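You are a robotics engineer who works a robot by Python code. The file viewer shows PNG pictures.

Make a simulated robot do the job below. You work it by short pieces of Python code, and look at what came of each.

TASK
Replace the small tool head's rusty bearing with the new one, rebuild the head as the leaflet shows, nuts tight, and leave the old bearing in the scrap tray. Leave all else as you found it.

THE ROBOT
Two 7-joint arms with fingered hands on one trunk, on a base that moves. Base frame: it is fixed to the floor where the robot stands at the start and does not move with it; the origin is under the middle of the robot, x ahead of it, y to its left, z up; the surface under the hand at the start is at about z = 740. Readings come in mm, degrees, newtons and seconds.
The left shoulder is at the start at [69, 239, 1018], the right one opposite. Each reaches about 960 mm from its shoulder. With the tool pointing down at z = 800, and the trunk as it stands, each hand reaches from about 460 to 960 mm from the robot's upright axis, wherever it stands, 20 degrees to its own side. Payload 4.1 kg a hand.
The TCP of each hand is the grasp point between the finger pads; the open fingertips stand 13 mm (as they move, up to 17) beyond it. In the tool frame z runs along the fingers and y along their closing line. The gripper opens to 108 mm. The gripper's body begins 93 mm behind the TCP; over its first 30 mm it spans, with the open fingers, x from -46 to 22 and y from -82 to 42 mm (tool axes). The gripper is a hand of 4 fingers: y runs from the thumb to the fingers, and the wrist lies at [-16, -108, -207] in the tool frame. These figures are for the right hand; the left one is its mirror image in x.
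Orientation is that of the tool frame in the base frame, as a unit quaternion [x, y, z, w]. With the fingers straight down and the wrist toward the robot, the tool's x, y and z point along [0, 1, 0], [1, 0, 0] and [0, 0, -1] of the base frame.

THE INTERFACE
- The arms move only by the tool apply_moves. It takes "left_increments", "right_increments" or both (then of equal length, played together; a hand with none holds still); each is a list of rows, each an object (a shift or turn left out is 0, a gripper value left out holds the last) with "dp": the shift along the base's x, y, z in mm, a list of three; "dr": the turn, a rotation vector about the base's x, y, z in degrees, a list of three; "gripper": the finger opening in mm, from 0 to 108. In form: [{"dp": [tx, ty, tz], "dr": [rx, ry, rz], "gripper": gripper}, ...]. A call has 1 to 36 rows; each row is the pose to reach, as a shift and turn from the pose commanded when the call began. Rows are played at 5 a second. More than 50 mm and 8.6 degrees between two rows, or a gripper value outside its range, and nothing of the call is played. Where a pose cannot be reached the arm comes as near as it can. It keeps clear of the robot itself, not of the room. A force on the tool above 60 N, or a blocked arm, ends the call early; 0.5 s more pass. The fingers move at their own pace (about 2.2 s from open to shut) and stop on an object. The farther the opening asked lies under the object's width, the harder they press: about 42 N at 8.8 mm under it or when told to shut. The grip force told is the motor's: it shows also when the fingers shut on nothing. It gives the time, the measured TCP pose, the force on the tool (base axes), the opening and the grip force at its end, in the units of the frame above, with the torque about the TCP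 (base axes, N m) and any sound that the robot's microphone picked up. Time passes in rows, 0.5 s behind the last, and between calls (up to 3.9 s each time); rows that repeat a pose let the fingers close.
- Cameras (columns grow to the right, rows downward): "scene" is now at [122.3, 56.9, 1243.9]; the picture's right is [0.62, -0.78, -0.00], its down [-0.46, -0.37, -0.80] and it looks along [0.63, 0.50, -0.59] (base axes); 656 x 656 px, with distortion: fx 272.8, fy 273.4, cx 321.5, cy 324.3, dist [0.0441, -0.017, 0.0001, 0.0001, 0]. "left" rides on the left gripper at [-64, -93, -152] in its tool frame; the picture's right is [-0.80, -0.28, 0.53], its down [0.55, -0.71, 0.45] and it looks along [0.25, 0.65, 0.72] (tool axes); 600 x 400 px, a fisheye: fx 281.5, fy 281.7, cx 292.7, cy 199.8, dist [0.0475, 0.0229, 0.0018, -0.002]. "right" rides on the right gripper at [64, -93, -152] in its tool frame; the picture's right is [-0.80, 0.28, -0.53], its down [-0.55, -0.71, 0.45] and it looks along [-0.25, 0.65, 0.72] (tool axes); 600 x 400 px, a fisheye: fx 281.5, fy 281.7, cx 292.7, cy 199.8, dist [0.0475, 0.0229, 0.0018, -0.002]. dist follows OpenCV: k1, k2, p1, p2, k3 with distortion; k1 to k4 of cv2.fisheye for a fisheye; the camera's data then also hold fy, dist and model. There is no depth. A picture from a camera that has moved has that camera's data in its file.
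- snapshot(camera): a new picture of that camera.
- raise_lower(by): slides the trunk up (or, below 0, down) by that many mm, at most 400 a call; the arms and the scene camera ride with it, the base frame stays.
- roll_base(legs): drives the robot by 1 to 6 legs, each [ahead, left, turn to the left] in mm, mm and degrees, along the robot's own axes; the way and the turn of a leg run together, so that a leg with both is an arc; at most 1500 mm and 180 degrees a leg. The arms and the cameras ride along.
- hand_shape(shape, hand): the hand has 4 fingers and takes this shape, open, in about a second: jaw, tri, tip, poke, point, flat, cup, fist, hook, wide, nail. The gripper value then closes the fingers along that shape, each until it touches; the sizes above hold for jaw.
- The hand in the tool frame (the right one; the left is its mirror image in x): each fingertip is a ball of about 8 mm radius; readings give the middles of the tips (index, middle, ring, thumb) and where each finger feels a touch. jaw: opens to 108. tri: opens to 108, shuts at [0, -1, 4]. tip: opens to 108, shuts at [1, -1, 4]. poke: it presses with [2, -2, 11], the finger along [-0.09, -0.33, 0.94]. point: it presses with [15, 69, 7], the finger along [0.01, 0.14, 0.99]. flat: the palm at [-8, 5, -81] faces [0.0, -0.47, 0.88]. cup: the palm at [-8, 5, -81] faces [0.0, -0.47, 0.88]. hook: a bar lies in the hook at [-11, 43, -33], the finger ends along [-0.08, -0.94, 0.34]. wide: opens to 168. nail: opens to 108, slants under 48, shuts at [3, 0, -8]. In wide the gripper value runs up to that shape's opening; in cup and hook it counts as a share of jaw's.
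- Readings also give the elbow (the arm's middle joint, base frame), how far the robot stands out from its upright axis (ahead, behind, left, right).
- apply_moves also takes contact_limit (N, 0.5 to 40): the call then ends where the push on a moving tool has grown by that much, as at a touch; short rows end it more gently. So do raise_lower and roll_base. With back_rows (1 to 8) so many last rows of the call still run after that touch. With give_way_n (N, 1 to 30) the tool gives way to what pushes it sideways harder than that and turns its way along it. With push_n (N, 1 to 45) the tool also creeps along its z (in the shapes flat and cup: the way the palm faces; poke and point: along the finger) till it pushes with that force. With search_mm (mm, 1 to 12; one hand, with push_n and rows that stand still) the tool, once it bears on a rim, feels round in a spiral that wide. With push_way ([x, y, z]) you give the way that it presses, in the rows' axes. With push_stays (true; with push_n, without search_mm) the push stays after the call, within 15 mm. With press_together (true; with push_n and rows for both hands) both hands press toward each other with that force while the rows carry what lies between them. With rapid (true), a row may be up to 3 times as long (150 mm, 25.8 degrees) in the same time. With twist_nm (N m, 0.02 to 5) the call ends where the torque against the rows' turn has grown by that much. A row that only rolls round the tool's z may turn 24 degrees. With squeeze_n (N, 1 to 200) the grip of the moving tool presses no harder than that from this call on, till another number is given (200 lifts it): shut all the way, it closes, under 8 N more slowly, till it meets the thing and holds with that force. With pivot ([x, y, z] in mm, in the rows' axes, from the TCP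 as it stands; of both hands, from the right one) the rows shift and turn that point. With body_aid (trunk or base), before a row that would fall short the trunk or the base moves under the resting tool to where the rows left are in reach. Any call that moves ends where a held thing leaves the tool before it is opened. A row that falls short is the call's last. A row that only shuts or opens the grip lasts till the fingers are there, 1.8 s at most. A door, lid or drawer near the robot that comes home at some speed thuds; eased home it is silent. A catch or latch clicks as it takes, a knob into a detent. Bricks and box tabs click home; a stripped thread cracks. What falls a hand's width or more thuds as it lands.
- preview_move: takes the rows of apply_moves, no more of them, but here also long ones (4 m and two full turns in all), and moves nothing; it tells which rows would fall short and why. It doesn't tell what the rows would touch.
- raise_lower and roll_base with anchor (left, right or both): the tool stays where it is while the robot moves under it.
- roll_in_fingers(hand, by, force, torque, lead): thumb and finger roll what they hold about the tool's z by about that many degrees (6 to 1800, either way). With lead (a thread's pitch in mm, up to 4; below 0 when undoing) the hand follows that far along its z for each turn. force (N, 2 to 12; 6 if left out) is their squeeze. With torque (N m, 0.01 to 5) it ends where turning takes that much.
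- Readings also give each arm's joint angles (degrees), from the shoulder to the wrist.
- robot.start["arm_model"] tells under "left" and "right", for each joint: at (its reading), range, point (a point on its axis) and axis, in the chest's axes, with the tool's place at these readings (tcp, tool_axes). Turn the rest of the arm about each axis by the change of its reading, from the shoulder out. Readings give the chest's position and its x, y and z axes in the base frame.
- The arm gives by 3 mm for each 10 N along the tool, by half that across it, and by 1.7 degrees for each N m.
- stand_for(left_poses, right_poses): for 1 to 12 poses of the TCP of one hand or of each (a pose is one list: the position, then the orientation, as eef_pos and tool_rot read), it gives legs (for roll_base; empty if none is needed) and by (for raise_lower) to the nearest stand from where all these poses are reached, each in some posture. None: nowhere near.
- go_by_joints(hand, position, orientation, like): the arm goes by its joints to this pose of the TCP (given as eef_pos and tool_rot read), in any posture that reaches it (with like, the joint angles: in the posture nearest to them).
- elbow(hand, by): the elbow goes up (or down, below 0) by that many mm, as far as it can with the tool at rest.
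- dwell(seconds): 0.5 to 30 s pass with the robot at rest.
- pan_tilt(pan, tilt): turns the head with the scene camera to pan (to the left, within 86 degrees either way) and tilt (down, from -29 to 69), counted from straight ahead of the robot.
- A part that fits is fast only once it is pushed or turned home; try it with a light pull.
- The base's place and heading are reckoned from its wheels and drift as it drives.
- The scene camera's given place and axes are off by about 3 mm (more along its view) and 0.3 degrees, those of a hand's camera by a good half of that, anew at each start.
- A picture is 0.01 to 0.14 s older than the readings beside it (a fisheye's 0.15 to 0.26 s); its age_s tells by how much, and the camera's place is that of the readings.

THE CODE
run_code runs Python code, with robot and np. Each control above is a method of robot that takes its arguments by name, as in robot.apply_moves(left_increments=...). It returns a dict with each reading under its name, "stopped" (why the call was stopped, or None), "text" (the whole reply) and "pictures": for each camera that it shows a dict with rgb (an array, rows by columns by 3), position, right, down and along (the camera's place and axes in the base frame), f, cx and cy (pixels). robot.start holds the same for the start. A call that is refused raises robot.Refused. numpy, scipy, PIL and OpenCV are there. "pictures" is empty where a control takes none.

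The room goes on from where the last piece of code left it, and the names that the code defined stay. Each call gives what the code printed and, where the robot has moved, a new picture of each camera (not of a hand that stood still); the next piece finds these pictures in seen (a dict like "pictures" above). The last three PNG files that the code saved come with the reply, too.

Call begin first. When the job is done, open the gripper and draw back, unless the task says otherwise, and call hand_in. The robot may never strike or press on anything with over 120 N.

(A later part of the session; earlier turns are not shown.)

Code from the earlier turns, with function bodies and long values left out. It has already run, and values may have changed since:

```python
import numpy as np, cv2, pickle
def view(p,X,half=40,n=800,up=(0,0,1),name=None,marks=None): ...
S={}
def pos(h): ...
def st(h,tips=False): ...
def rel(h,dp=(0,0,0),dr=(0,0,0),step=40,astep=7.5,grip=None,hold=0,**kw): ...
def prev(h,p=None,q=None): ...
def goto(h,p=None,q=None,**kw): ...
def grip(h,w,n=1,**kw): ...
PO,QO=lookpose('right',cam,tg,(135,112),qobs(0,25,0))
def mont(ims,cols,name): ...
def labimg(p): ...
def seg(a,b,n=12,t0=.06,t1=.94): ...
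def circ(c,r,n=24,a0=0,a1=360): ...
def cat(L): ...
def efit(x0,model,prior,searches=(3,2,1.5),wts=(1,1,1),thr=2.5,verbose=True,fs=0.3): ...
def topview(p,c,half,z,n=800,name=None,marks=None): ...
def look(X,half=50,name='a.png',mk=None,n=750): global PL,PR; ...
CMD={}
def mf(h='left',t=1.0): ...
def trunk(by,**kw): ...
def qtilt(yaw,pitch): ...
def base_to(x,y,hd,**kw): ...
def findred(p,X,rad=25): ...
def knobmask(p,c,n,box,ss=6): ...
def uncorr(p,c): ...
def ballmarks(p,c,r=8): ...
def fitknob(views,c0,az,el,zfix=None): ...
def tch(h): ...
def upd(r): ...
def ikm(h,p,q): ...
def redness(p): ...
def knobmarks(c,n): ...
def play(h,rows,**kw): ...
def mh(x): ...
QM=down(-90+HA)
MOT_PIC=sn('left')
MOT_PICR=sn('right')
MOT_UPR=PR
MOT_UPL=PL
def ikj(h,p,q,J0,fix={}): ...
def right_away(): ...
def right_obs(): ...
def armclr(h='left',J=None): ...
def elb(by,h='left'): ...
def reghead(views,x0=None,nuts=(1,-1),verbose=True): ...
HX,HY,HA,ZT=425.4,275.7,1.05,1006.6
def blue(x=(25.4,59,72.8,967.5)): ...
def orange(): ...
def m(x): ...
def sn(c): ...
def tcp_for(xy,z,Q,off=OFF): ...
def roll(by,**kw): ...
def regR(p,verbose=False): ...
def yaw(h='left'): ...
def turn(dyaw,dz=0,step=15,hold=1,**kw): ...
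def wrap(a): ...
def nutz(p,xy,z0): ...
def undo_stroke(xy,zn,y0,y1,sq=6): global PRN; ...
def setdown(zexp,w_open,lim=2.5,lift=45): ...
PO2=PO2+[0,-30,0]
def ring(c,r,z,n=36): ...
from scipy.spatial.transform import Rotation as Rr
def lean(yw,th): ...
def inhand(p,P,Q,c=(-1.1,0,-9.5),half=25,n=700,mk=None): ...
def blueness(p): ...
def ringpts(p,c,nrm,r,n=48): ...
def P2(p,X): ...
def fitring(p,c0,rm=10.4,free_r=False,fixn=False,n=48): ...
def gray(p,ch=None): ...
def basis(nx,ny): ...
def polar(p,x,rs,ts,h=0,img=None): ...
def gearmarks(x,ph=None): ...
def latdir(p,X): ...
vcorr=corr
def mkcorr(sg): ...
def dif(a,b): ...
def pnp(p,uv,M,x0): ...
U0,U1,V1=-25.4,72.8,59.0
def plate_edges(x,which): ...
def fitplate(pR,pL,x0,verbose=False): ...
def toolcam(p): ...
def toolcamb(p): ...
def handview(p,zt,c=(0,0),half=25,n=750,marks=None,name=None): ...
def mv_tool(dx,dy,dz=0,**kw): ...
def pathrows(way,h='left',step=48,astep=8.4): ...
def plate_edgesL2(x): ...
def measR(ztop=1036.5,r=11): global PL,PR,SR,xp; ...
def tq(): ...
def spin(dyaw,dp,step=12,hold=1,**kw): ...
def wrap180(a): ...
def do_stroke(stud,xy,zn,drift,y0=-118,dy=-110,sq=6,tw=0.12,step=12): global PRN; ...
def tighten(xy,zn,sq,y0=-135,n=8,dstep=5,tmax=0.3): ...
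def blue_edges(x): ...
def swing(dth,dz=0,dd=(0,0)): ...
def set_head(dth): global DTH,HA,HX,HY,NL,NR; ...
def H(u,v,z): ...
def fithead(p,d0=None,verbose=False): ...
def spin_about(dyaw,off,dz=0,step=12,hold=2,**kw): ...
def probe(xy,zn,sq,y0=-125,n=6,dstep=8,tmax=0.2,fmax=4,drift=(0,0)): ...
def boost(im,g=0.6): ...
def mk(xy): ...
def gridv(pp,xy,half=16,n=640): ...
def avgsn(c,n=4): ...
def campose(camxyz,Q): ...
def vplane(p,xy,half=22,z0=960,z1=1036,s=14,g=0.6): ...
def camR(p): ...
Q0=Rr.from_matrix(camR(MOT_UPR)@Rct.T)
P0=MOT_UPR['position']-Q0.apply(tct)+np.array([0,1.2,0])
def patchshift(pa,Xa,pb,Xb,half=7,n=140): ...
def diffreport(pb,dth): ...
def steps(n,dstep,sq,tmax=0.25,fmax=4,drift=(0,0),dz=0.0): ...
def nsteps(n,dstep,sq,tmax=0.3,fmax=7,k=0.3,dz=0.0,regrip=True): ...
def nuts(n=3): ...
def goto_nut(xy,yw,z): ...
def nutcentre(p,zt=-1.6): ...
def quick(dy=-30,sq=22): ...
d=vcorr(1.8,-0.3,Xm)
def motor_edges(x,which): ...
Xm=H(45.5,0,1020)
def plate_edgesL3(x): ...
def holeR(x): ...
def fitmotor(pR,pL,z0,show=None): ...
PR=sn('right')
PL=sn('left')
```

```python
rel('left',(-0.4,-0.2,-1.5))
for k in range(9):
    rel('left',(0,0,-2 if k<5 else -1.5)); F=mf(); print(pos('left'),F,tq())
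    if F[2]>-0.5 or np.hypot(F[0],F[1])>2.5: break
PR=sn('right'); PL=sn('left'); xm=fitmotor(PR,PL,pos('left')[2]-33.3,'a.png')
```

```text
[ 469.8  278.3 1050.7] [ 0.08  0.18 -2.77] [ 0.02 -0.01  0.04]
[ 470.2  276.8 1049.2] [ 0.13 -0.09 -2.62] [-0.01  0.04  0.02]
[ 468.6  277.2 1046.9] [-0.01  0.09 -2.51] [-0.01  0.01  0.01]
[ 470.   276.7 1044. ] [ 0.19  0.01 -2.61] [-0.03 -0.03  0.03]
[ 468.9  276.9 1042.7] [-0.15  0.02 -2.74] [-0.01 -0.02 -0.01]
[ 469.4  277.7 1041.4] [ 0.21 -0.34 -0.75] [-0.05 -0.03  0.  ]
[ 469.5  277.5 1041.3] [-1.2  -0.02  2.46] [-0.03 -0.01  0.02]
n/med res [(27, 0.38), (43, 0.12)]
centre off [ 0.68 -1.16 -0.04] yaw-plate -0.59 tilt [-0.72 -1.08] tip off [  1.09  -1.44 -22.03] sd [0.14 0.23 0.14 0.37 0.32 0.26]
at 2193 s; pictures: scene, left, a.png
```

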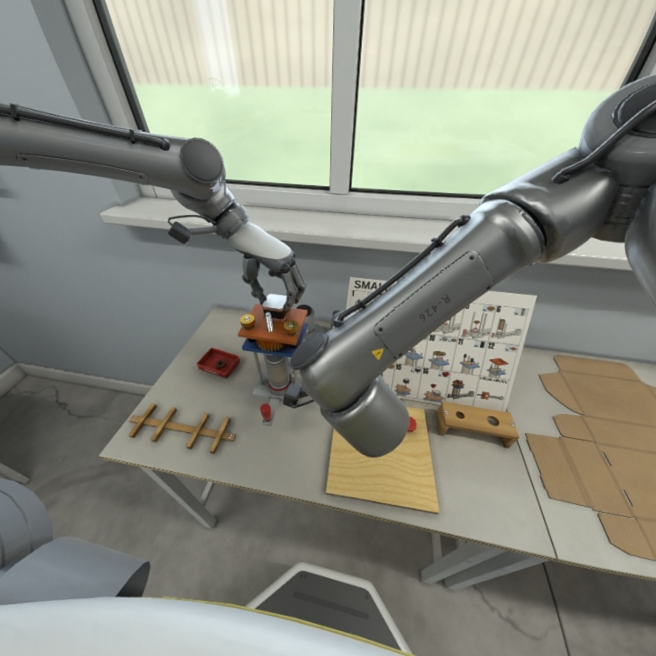

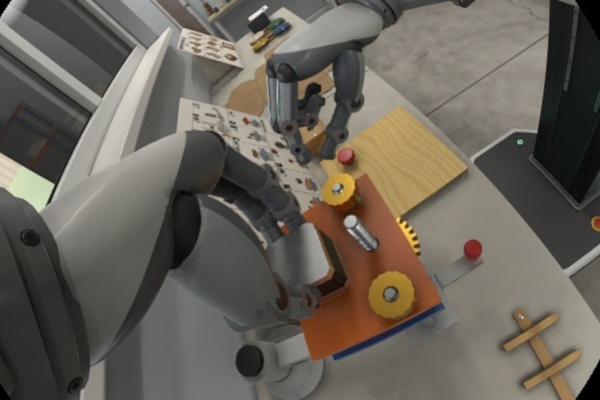

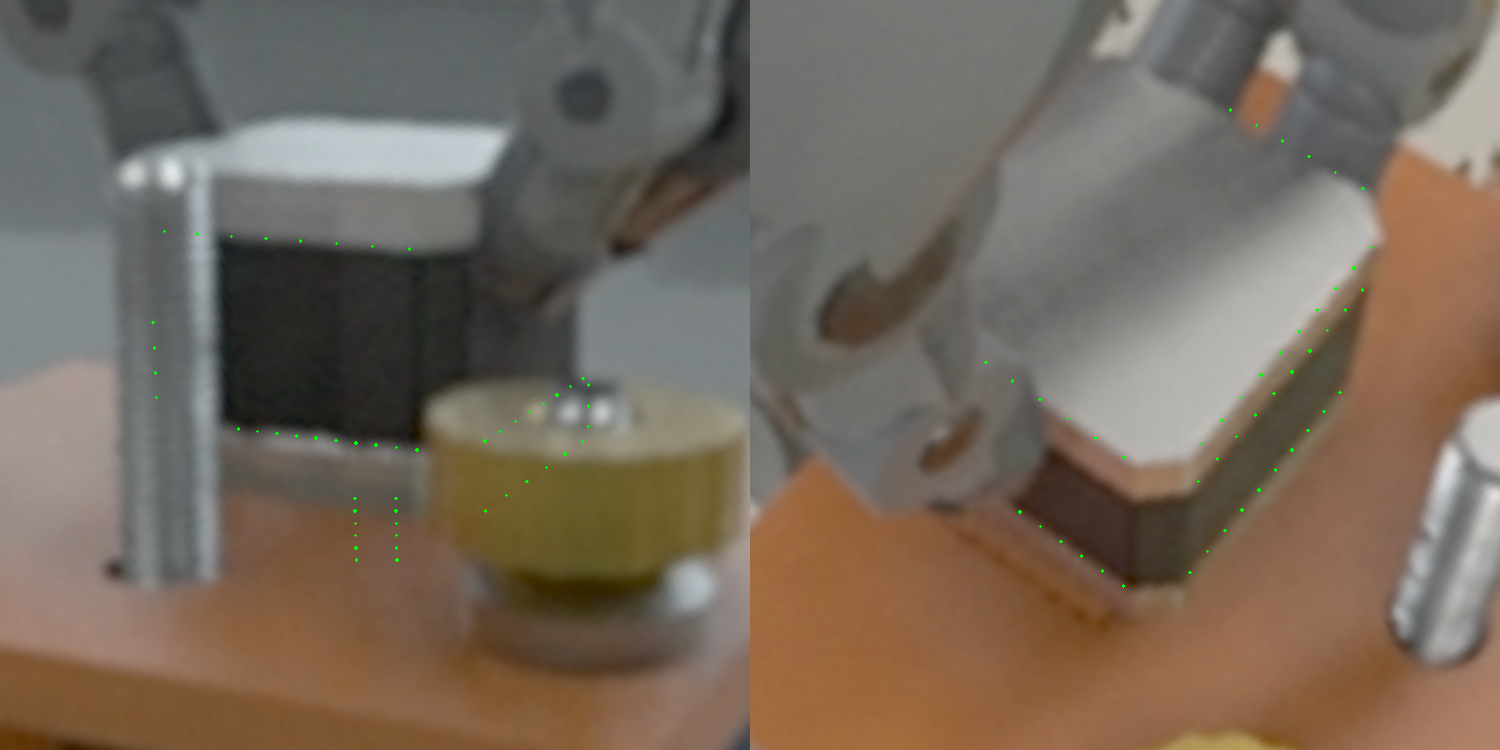

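```python
rel('left',(0.3,0,-1.0)); print(mf(),pos('left'))
rel('left',(0,0,1.5)); print(mf())
grip('left',58,n=3); st('left')
goto('left',np.array(CMD['left'][0])+[0,0,50],CMD['left'][1],step=15,hold=2)
PR=avgsn('right',3); PL=sn('left'); xm=fitmotor(PR,PL,1006.6)
Xm=H(30,0,1015)
mont([boost(view(MOT_PICR,Xm,65,750)),boost(view(PR,Xm,65,750))],2,'a.png')
```

```text
[-1.1  -1.63  4.35] [ 469.5  277.6 1041.1]
[-0.94 -0.26  2.85]
left t 2198.6 pos [ 469.7  277.3 1041.5] rpy [ -0.12  -0.23 -87.94] F [0.1, 0.3, 0.4] T [0.01, -0.05, 0.01] w 57.6 gf 0.1 stop: None
   > left_mean force: [0.24, 0.0, -0.04]
   > right_mean force: [-0.04, -0.13, -0.04]
   > left joints allow a turn about the tool's z of: [160.0, -30.0]
n/med res [(24, 0.31), (39, 0.08)]
centre off [-0.13 -0.67  0.65] yaw-plate -0.59 tilt [-0.68 -1.38] tip off [  0.4   -0.93 -21.34] sd [0.16 0.22 0.14 0.42 0.34 0.29]
at 2200 s; pictures: scene, left, a.png
```

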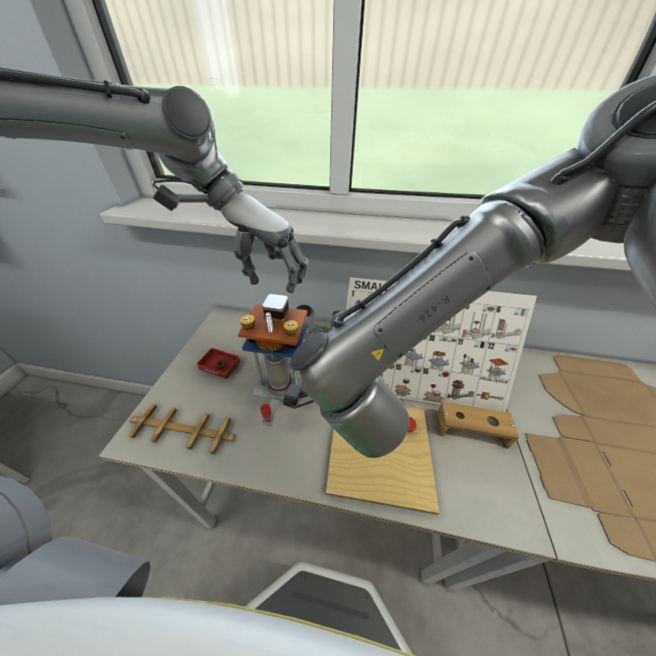

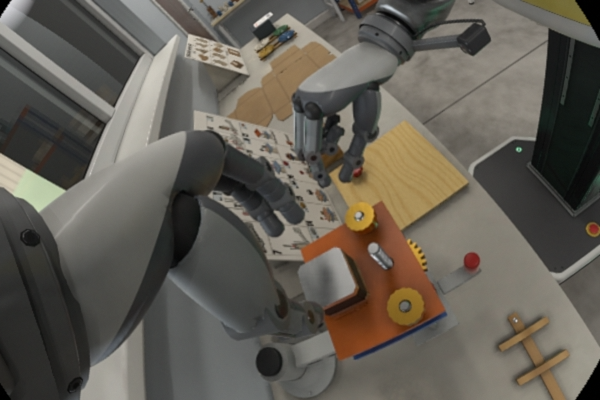

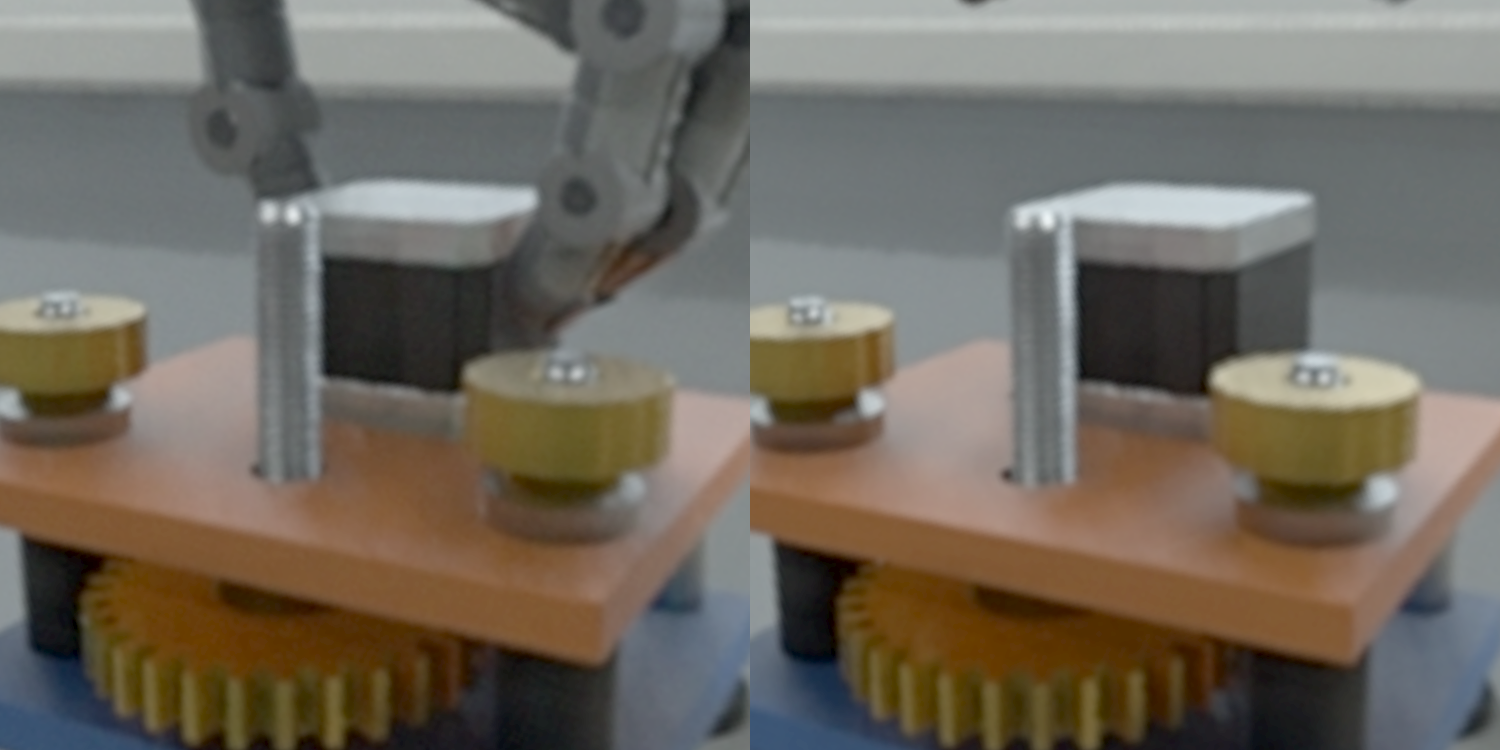

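```python
goto('left',np.array([440,260,1130.]),QM,step=30)
goto('right',np.array(PO2),QO,step=25); right_away()
goto('left',np.array([420,100,1130.]),QM); goto('left',np.array([420,-36,1050.]),QM); print(S['left_elbow'],S['left_joint angles'],armclr())
elb(100)
for P in [(420,-36,950),(420,-36,880),(421,-36,835)]:
    t=prev('left',np.array(P,float),QM)
    if not t.startswith('every'): print(t[:300]); break
    r=goto('left',np.array(P,float),QM,step=35); print(pos('left'),S['left_elbow'],S['left_joint angles'],armclr(),r['stopped'])
    if armclr()<135 or r['stopped']: break
p=sn('left'); boost(topview(p,(422,-36),50,776,700,marks=ring((422,-36),18.5,776,16))).save('a.png')
```

```text
right t 2206.8 pos [ 376.3 -473.2  959.4] rpy [ 0.    0.   -9.66] F [-0.2, -0.2, -0.1] T [-0.03, 0.01, 0.02] w 10.3 gf 0.0 stop: None
   tips [[0.9, 13.6, 3.4], [-9.5, -4.1, -50.9], [-26.6, -8.3, -60.4], [0.1, -14.0, 2.5]] J [108.9, 122.8, -123.2, 110.4, -94.4, 40.5, -160.8] elb [-48.1, -521.6, 1253.1]
   > right joints allow a turn about the tool's z of: [340.0, 0.0]
[307.8, 340.9, 1435.4] [129.0, 37.4, -108.1, 115.0, 134.1, -20.3, -13.0] 246
elbow [283.1, 304.7, 1464.7] [135.7, 33.2, -114.5, 110.5, 160.1, -18.6, -35.2] clr 248 None
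[419.3 -35.2 947.6] [328.9, 278.7, 1413.1] [127.7, 26.7, -119.5, 114.5, 146.2, -4.7, -27.4] 181 None
[417.8 -35.3 877.8] [350.2, 246.3, 1369.6] [122.9, 20.3, -124.2, 113.0, 143.8, 3.3, -27.8] 147 None
[419.1 -35.1 834.1] [361.2, 229.8, 1340.4] [119.2, 16.2, -127.1, 110.8, 142.7, 7.5, -28.3] 131 None
at 2214 s; pictures: scene, right, left, a.png
```

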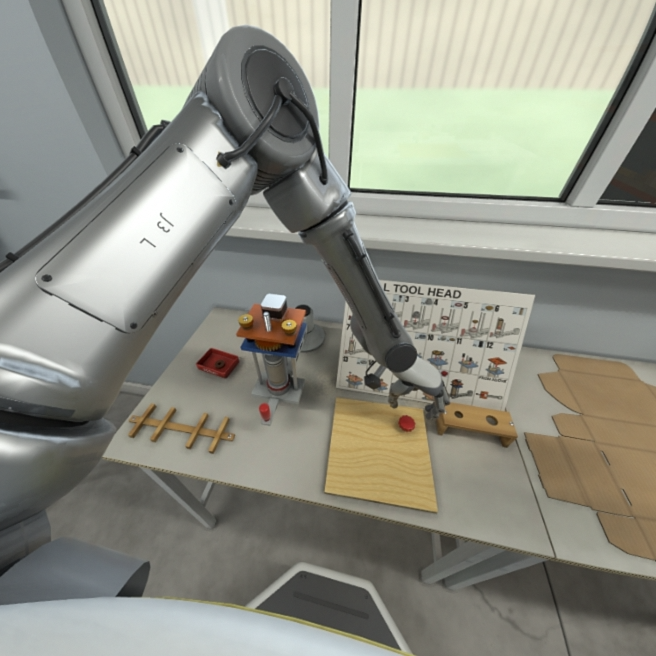

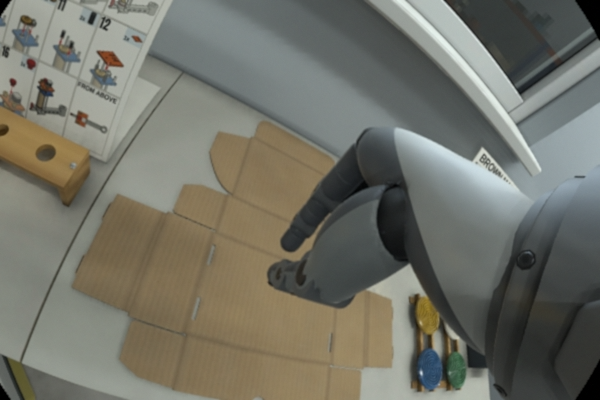

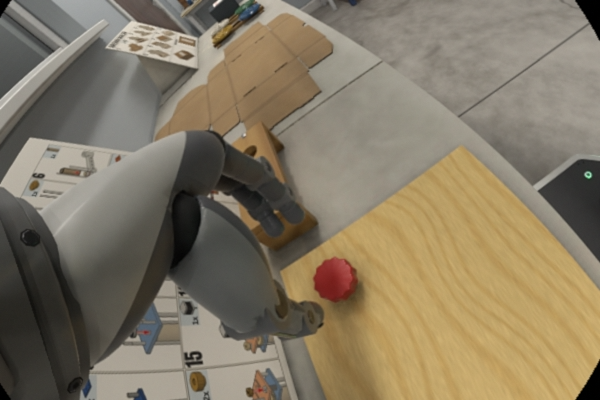

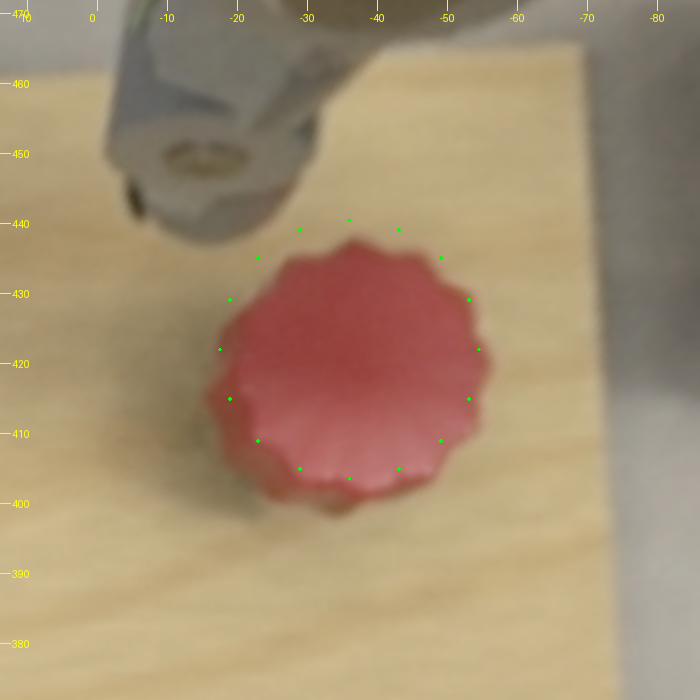

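```python
grip('left',50,n=2)
goto('left',np.array([419.2,-37.6,800.]),QM,step=18); print(armclr())
goto('left',np.array([419.2,-37.6,774.0]),QM,step=7,contact_limit=3,hold=2); st('left',True); print(armclr())
p=sn('left'); handview(p,-2.2,half=35,n=700,marks=[(0.7,0.2)]+[(0.7+18.5*np.cos(a),0.2+18.5*np.sin(a)) for a in np.arange(0,6.28,0.4)],name='a.png')
```

```text
123
left t 2218.2 pos [418.9 -37.3 771.9] rpy [ -0.11   0.23 -88.85] F [0.1, 0.2, -0.8] T [0.0, -0.02, 0.01] w 49.4 gf 0.1 stop: None
   tips [[-9.5, 31.7, 4.1], [9.2, 32.0, 4.3], [27.5, -8.4, -60.6], [3.2, -32.9, 2.7]] J [113.4, 10.7, -130.6, 106.5, 141.5, 11.9, -29.1] elb [371.5, 210.6, 1288.6]
   > left_mean force: [-0.37, -0.5, -0.7]
   > right_mean force: [-0.44, 0.13, 0.0]
   > left joints allow a turn about the tool's z of: [180.0, -20.0]
116
at 2218 s; pictures: scene, left, a.png
```

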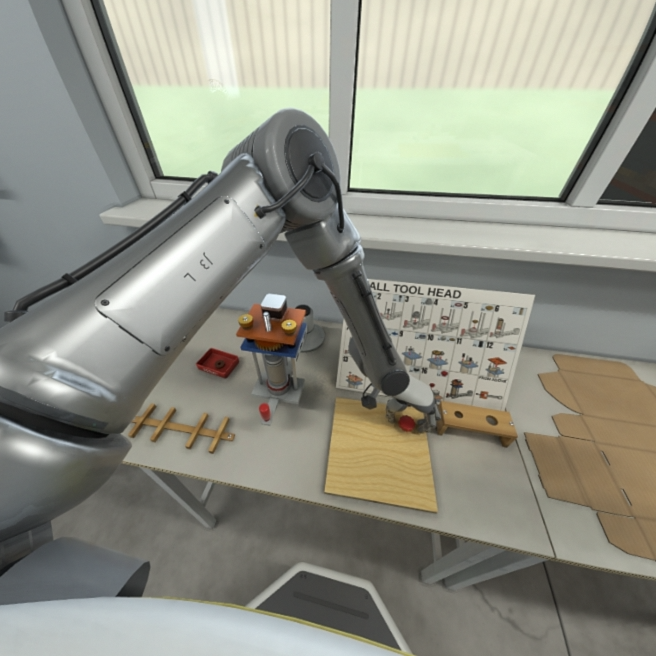

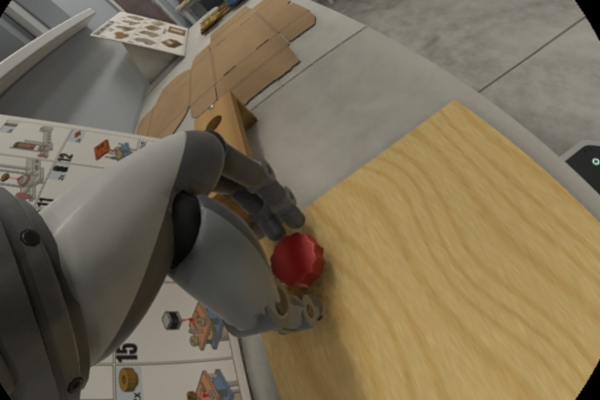

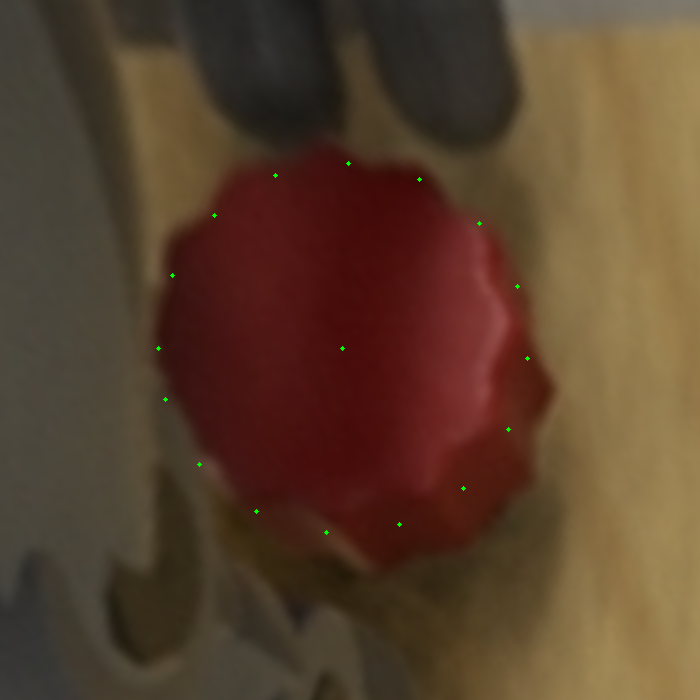

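```python
mv_tool(0.3,1.4,0.7); grip('left',42,n=2); grip('left',0,n=3,squeeze_n=6); st('left',True)
p1=sn('left')
goto('left',np.array(CMD['left'][0])+[0,0,25],CMD['left'][1],step=8,hold=3); st('left',True)
p2=sn('left'); KN_H=p2
mk=[(0.7,0.2)]+[(0.7+18*np.cos(a),0.2+18*np.sin(a)) for a in np.arange(0,6.28,0.4)]
mont([boost(handview(pp,-2.2,half=35,n=700,marks=mk),0.75) for pp in (p1,p2)],2,'a.png')
```

```text
left t 2220.9 pos [420.  -38.1 772.2] rpy [ -0.11   0.23 -88.85] F [-0.2, 0.0, 0.3] T [0.04, 0.04, -0.02] w 30.6 gf 4.3 stop: None
   tips [[-8.5, 22.5, 4.1], [9.0, 21.7, 4.1], [26.9, -7.0, -64.6], [1.9, -25.1, 3.5]] J [113.4, 10.6, -130.4, 106.2, 141.4, 11.6, -28.9] elb [371.4, 206.7, 1291.1]
   > left_mean force: [0.26, -0.01, 0.07]
   > left_touch: [[-7.9, 17.7, 4.6], [6.3, 16.2, 4.1], -, [-0.4, -19.9, 2.8]]
   > right_mean force: [-0.02, -0.17, 0.0]
   > left joints allow a turn about the tool's z of: [180.0, -20.0]
left t 2222.8 pos [419.6 -40.5 797.5] rpy [ -0.11   0.23 -88.85] F [0.4, 0.7, -0.2] T [0.0, 0.0, 0.0] w 30.6 gf 6.4 stop: None
   tips [[-9.8, 21.8, 4.6], [9.0, 21.7, 4.1], [27.0, -4.5, -70.6], [1.9, -25.1, 3.5]] J [116.0, 12.5, -129.2, 108.1, 141.3, 10.3, -27.7] elb [367.7, 213.7, 1310.1]
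   > left_mean force: [-0.16, 0.07, -0.09]
   > left_touch: [[-8.5, 17.1, 4.7], [6.2, 16.9, 4.0], -, [0.3, -17.9, 3.3]]
   > right_mean force: [-0.24, -0.07, -0.15]
   > left joints allow a turn about the tool's z of: [180.0, -20.0]
at 2223 s; pictures: scene, left, a.png
```

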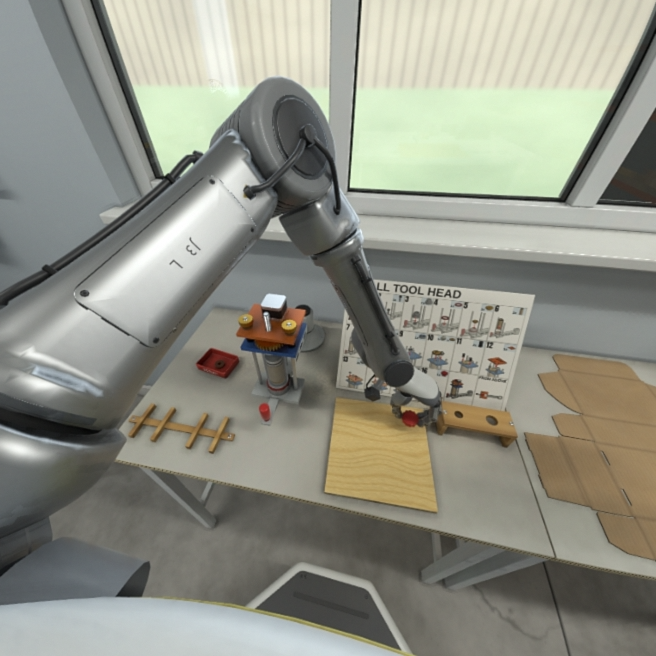

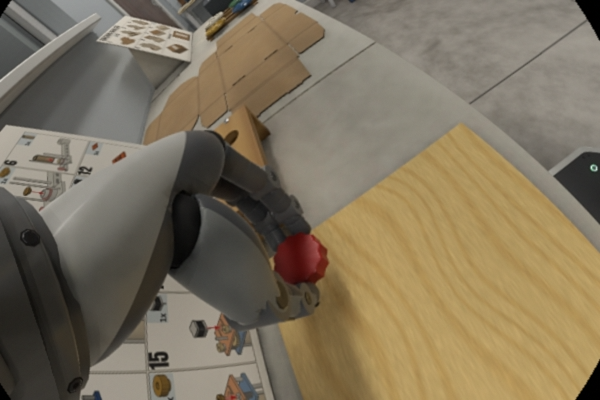

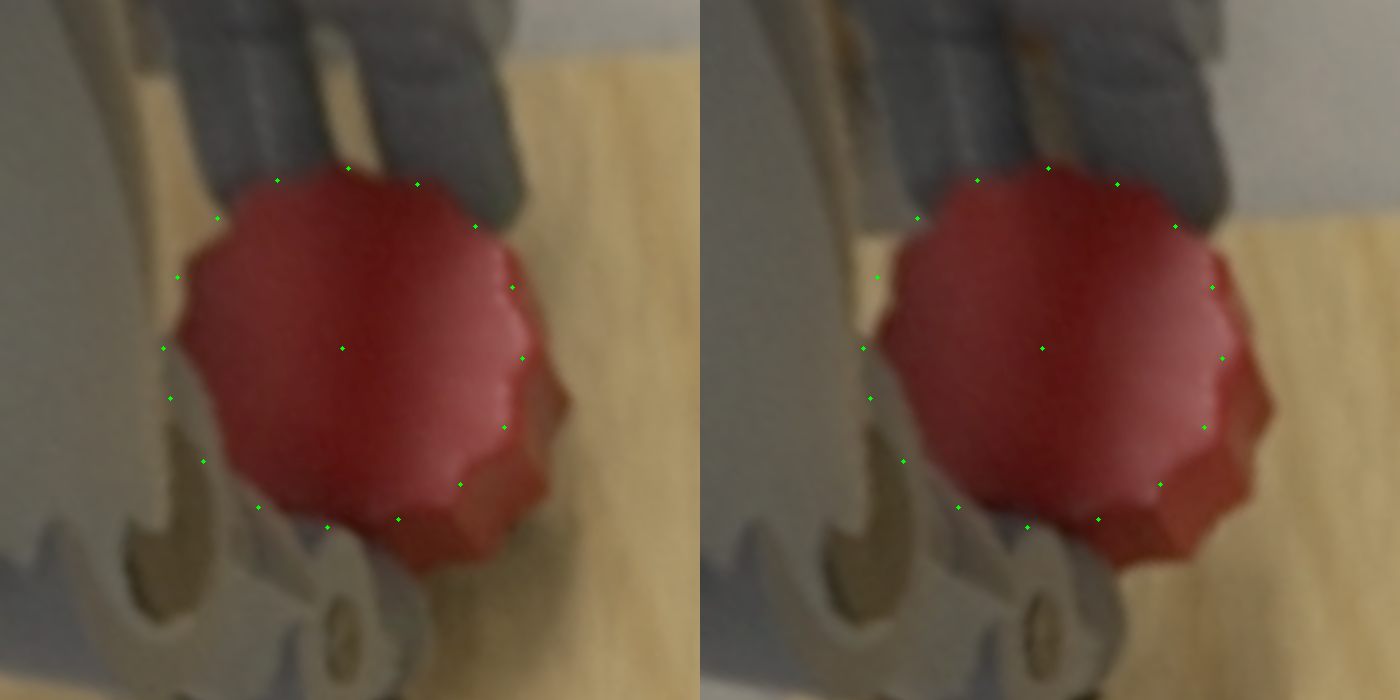

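```python
for P in [(420,-38,880),(420,-38,1050),(420,100,1125),(425.5,277,1115)]:
    t=prev('left',np.array(P,float),QM)
    if not t.startswith('every'): print(t[:300]); break
    r=goto('left',np.array(P,float),QM,step=30); print(pos('left'),S['left_elbow'],armclr(),r['stopped'],tch('left'))
    if r['stopped']: break
else:
    right_obs(); goto('right',P0,Q0,step=15,hold=2,contact_limit=4)
    goto('left',np.array([425.5,277,1076.]),QM,step=12,hold=2); st('left',True)
    X=np.array([HX,HY,1052]); look(X,half=35,mk=[np.array([HX,HY,1048])])
```

```text
[420.2 -37.8 879.7] [346.0, 243.1, 1373.6] 149 None [[-8.5, 16.7, 3.9], [6.0, 17.2, 3.9], [-0.2, -17.8, 3.4]]
[ 418.6  -37.4 1049.7] [304.6, 339.0, 1441.2] 246 None [[-8.9, 17.8, 3.5], [6.4, 16.5, 3.7], [-0.2, -17.1, 4.0]]
[ 419.6  102.  1125.1] [254.4, 489.0, 1435.9] 249 None [[-8.7, 17.8, 5.4], [5.9, 16.6, 5.1], [0.1, -17.8, 2.7]]
[ 427.2  276.8 1113.9] [178.7, 603.7, 1373.6] 238 None [[-9.6, 17.2, 4.2], [5.8, 16.7, 4.9], [0.7, -17.7, 3.1]]
right t 2235.9 pos [433.4 113.7 990.8] rpy [  9.18 -34.86   4.35] F [0.0, 0.8, 0.5] T [-0.01, -0.01, 0.01] w 10.3 gf 0.0 stop: None
   > left_mean force: [0.08, -0.06, -0.08]
   > left_touch: [[-8.7, 16.9, 4.4], [6.2, 13.6, 2.1], -, [-0.4, -18.5, 3.5]]
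   > right_mean force: [0.09, -0.01, -0.22]
   > right joints allow a turn about the tool's z of: [320.0, -20.0]
left t 2240.6 pos [ 425.1  277.5 1076.8] rpy [  0.11  -0.46 -88.74] F [-0.7, -0.6, -0.1] T [-0.02, 0.02, 0.01] w 28.0 gf 5.5 stop: None
   tips [[-10.2, 21.9, 4.3], [10.5, 19.0, 3.9], [27.0, -4.5, -70.6], [1.6, -25.1, 2.7]] J [119.3, 82.5, -106.0, 124.2, 140.7, -47.7, -44.2] elb [184.9, 606.7, 1366.9]
   > left_mean force: [0.15, 0.02, -0.41]
   > left_touch: [[-9.2, 17.0, 3.6], [6.3, 12.8, 3.6], -, [-0.3, -17.2, 3.6]]
   > right_mean force: [-0.28, -0.09, -0.25]
   > left joints allow a turn about the tool's z of: [170.0, -30.0]
at 2241 s; pictures: scene, right, left, a.png
```

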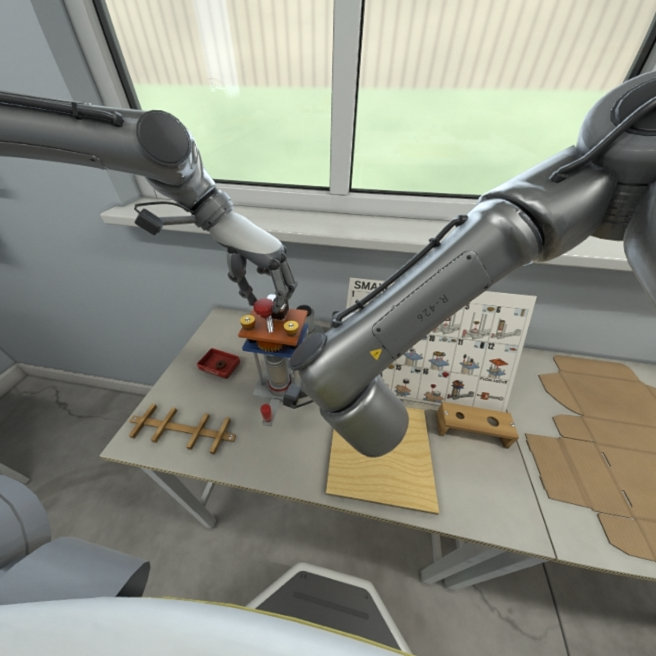

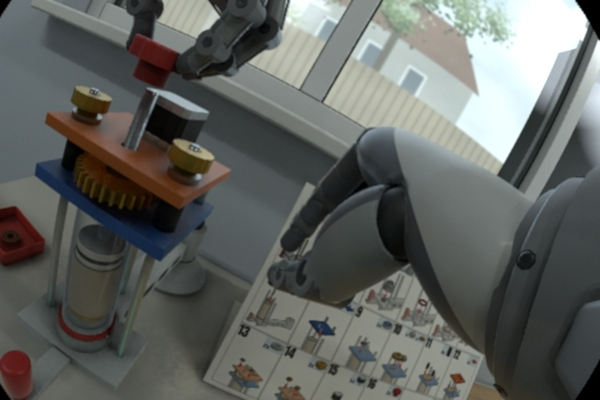

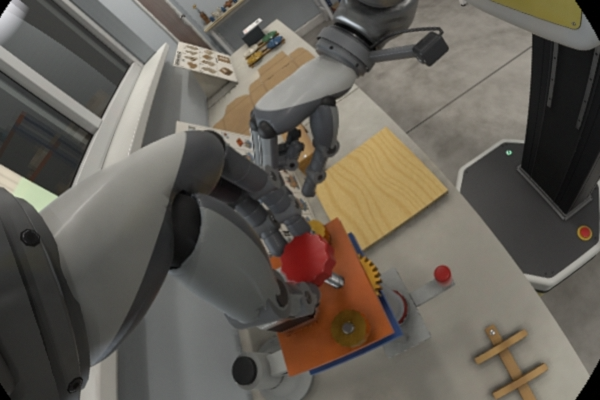

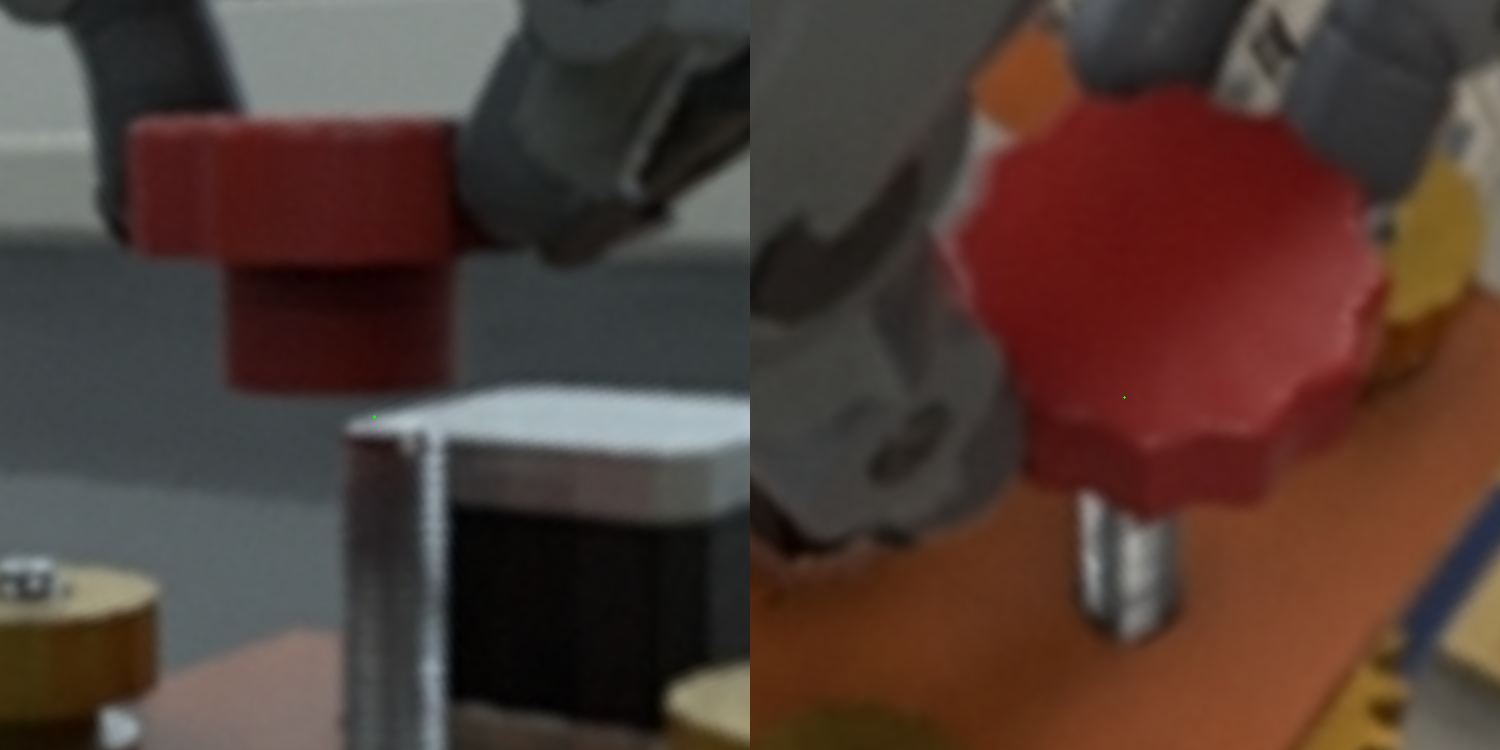

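```python
d=vcorr(-5.4,3.3,X); print(d)
rel('left',(d[0],d[1],-1.0)); st('left')
look(X,half=35,mk=[np.array([HX,HY,1048])])
```

```text
[ 6.04 -2.54]
left t 2241.3 pos [ 430.7  275.1 1074.8] rpy [  0.11  -0.46 -88.74] F [0.3, -0.3, -0.5] T [0.02, -0.02, -0.04] w 29.1 gf 5.8 stop: None
   > left_touch: [[-8.6, 16.7, 3.6], [6.3, 13.0, 2.6], -, [0.2, -18.2, 3.6]]
   > left joints allow a turn about the tool's z of: [170.0, -30.0]
at 2241 s; pictures: scene, left, a.png
```

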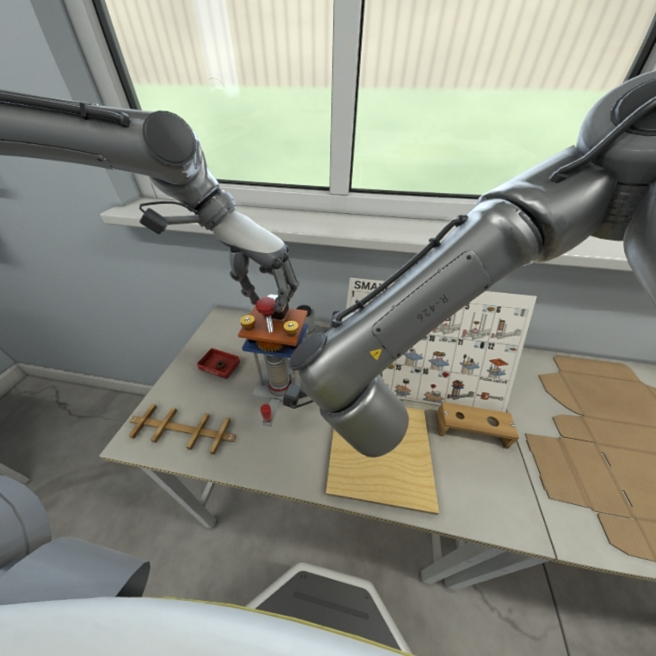

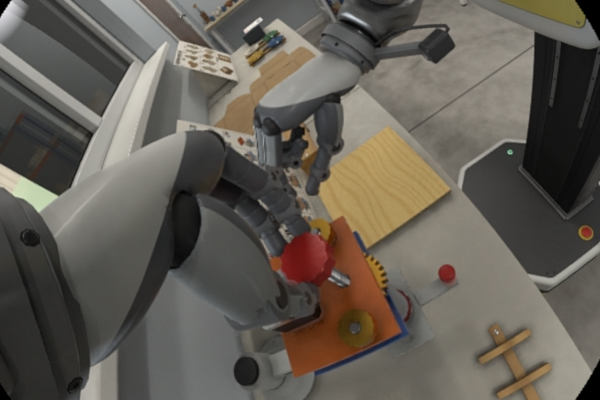

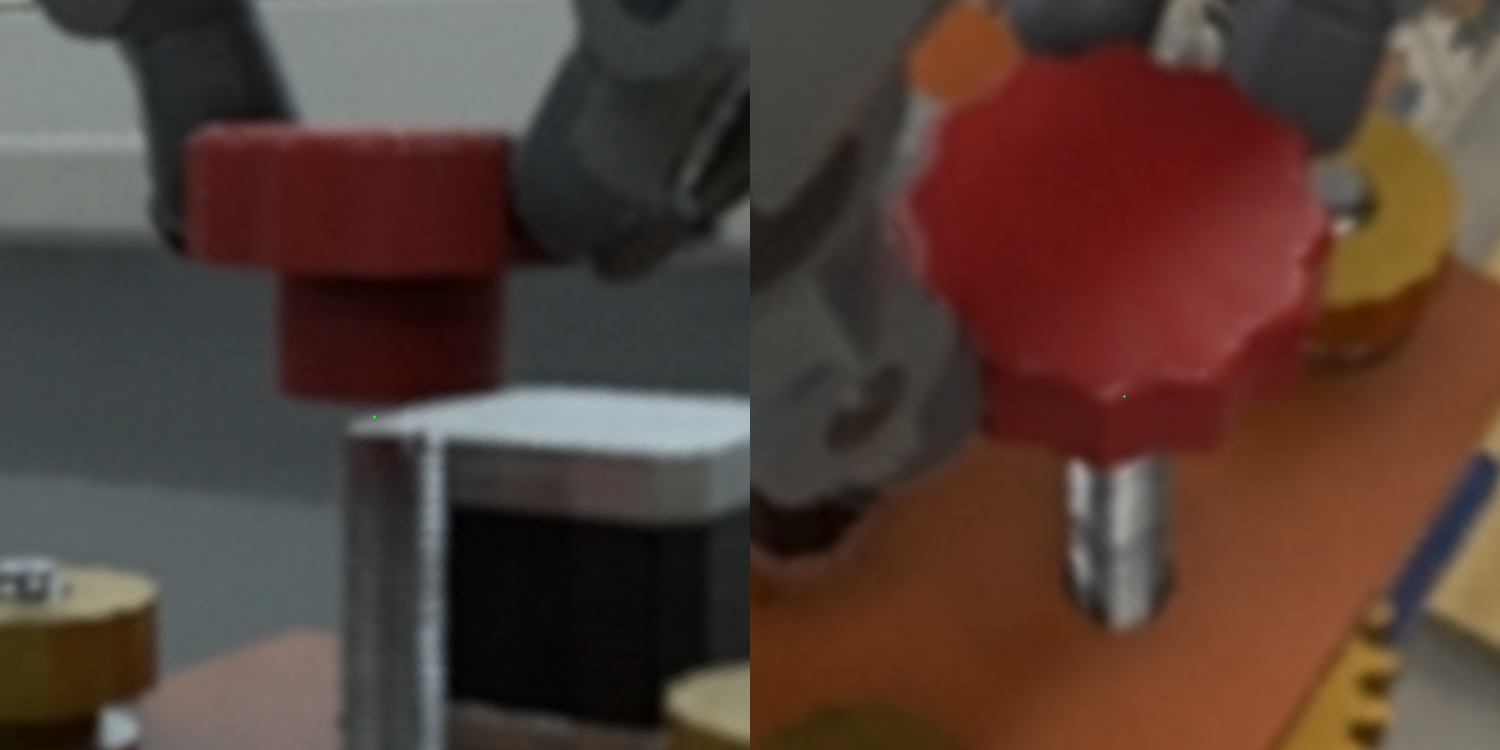

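```python
d=vcorr(-0.75,-0.6,X); print(d)
rel('left',(d[0],d[1],-1.0))
for k in range(7):
    rel('left',(0,0,-2)); F=mf(); print(pos('left'),F,tch('left'))
    if F[2]>1.5 or np.hypot(F[0],F[1])>2: break
look(X,half=35,mk=[np.array([HX,HY,1048])])
```

```text
[-0.08 -0.94]
[ 431.5  274.2 1073.8] [-0.01 -0.18 -0.45] [[-9.5, 17.1, 4.5], [5.5, 14.2, 2.6], [-0.3, -18.1, 2.1]]
[ 431.8  274.6 1071.1] [-0.49  0.1  -0.07] [[-9.0, 16.8, 4.6], [5.8, 13.3, 2.6], [0.9, -18.5, 2.3]]
[ 430.4  274.6 1069.3] [-0.15 -0.16 -0.08] [[-9.6, 17.4, 4.7], [4.6, 14.0, 2.5], [0.9, -18.1, 2.9]]
[ 431.4  273.7 1064.8] [-0.44  0.36 -0.09] [[-8.6, 17.7, 4.4], [5.7, 14.2, 2.4], [1.1, -18.0, 3.2]]
[ 431.7  274.5 1066.1] [-0.39 -0.21 -0.28] [[-9.1, 17.1, 3.5], [4.0, 13.8, 3.3], [-0.5, -17.2, 3.2]]
[ 431.5  274.4 1062. ] [-0.05  0.28  0.  ] [[-8.5, 17.8, 4.2], [5.9, 14.1, 2.9], [-0.2, -18.0, 3.5]]
[ 430.5  273.8 1059.8] [-0.33  0.03 -0.27] [[-9.0, 17.2, 3.7], [5.4, 12.5, 3.4], [-0.1, -18.2, 4.0]]
at 2254 s; pictures: scene, left, a.png
```

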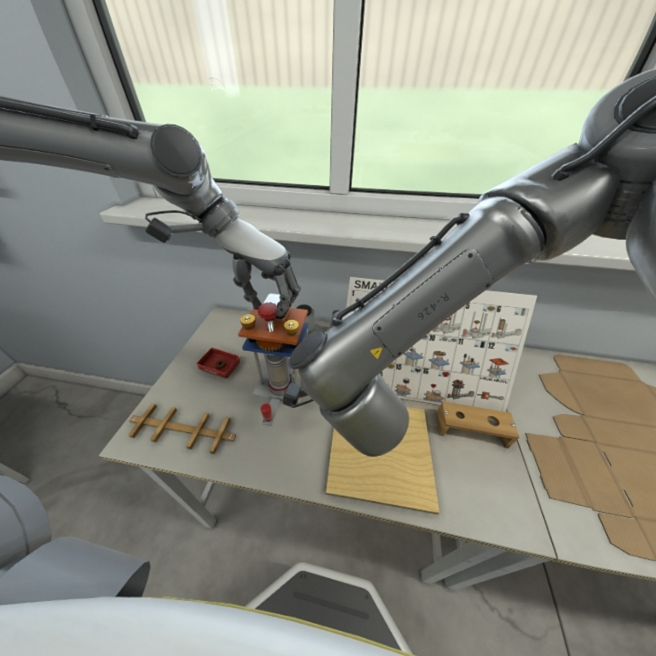

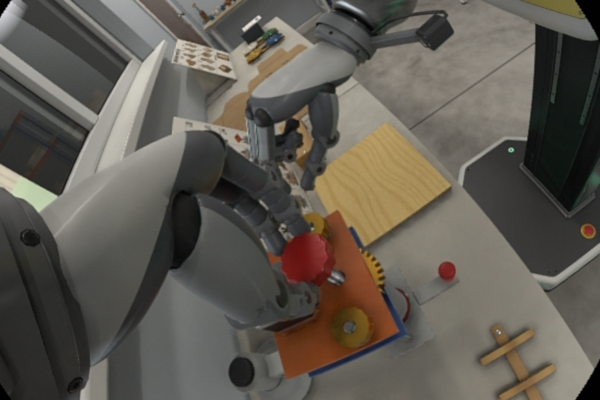

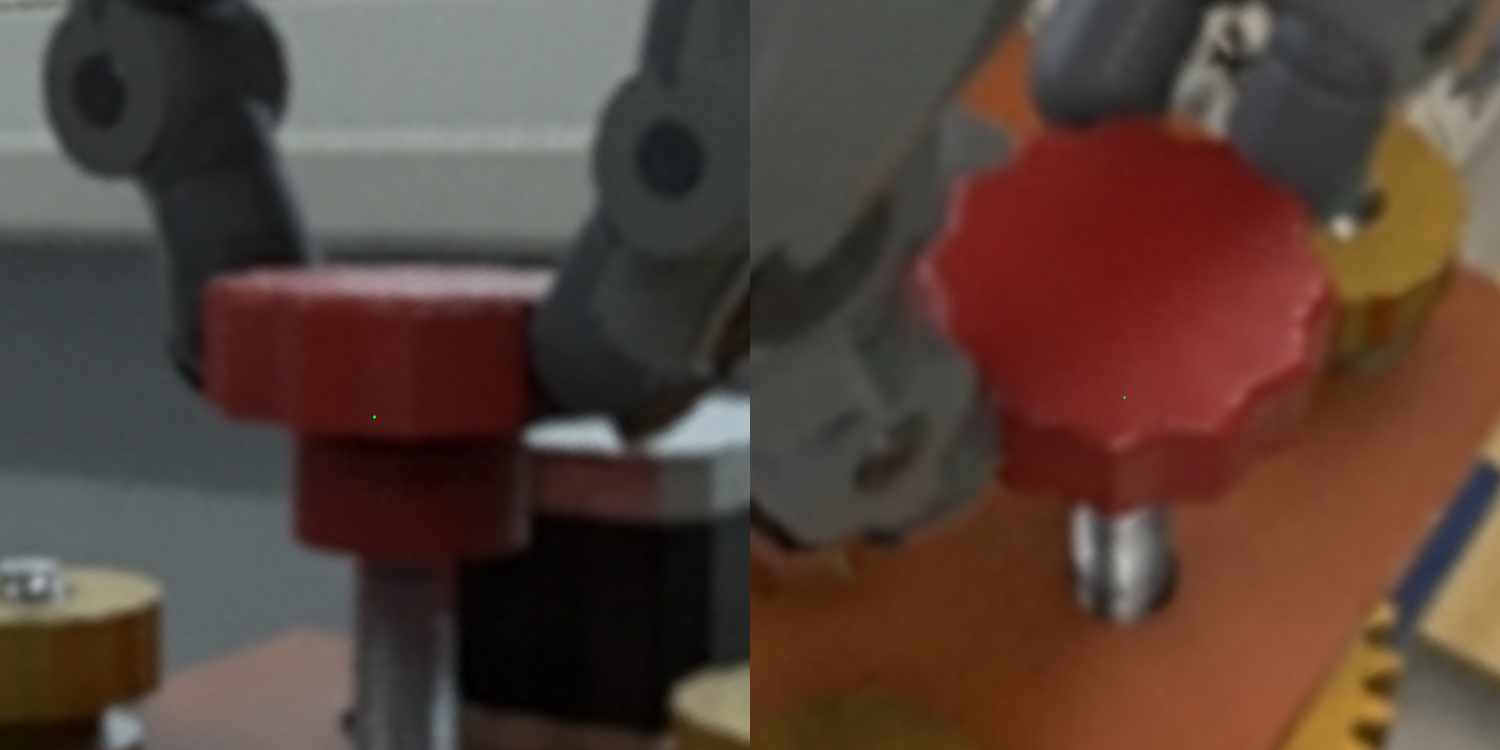

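```python
def snd(): return [l for l in S['text'].split('\n') if any(w in l.lower() for w in ('sound','click','thud','crack','hear'))]
rel('left',(-0.4,0.5,0))
for k in range(5):
    rel('left',(0,0,-1)); s_=snd(); F=mf(); print(pos('left'),F,tch('left'),s_,snd())
    if F[2]>1.5 or np.hypot(F[0],F[1])>2: break
look(X,half=35,mk=[np.array([HX,HY,1048])])
```

```text
[ 432.1  274.5 1058.8] [-0.01 -0.26 -0.31] [[-9.3, 16.7, 3.9], [6.7, 12.6, 2.7], [-0.1, -17.8, 3.1]] [] []
[ 431.   272.2 1059.4] [-0.02 -0.29  0.8 ] [[-8.7, 16.8, 4.7], [6.3, 12.5, 3.6], [-0.6, -18.1, 2.8]] [] []
   !! heard: snap
[ 430.9  274.9 1058.7] [-0.13 -0.41  3.79] [[-9.1, 16.8, 4.3], [6.1, 14.2, 3.0], [0.6, -18.3, 3.0]] ['heard: snap'] []
at 2260 s; pictures: scene, a.png
```

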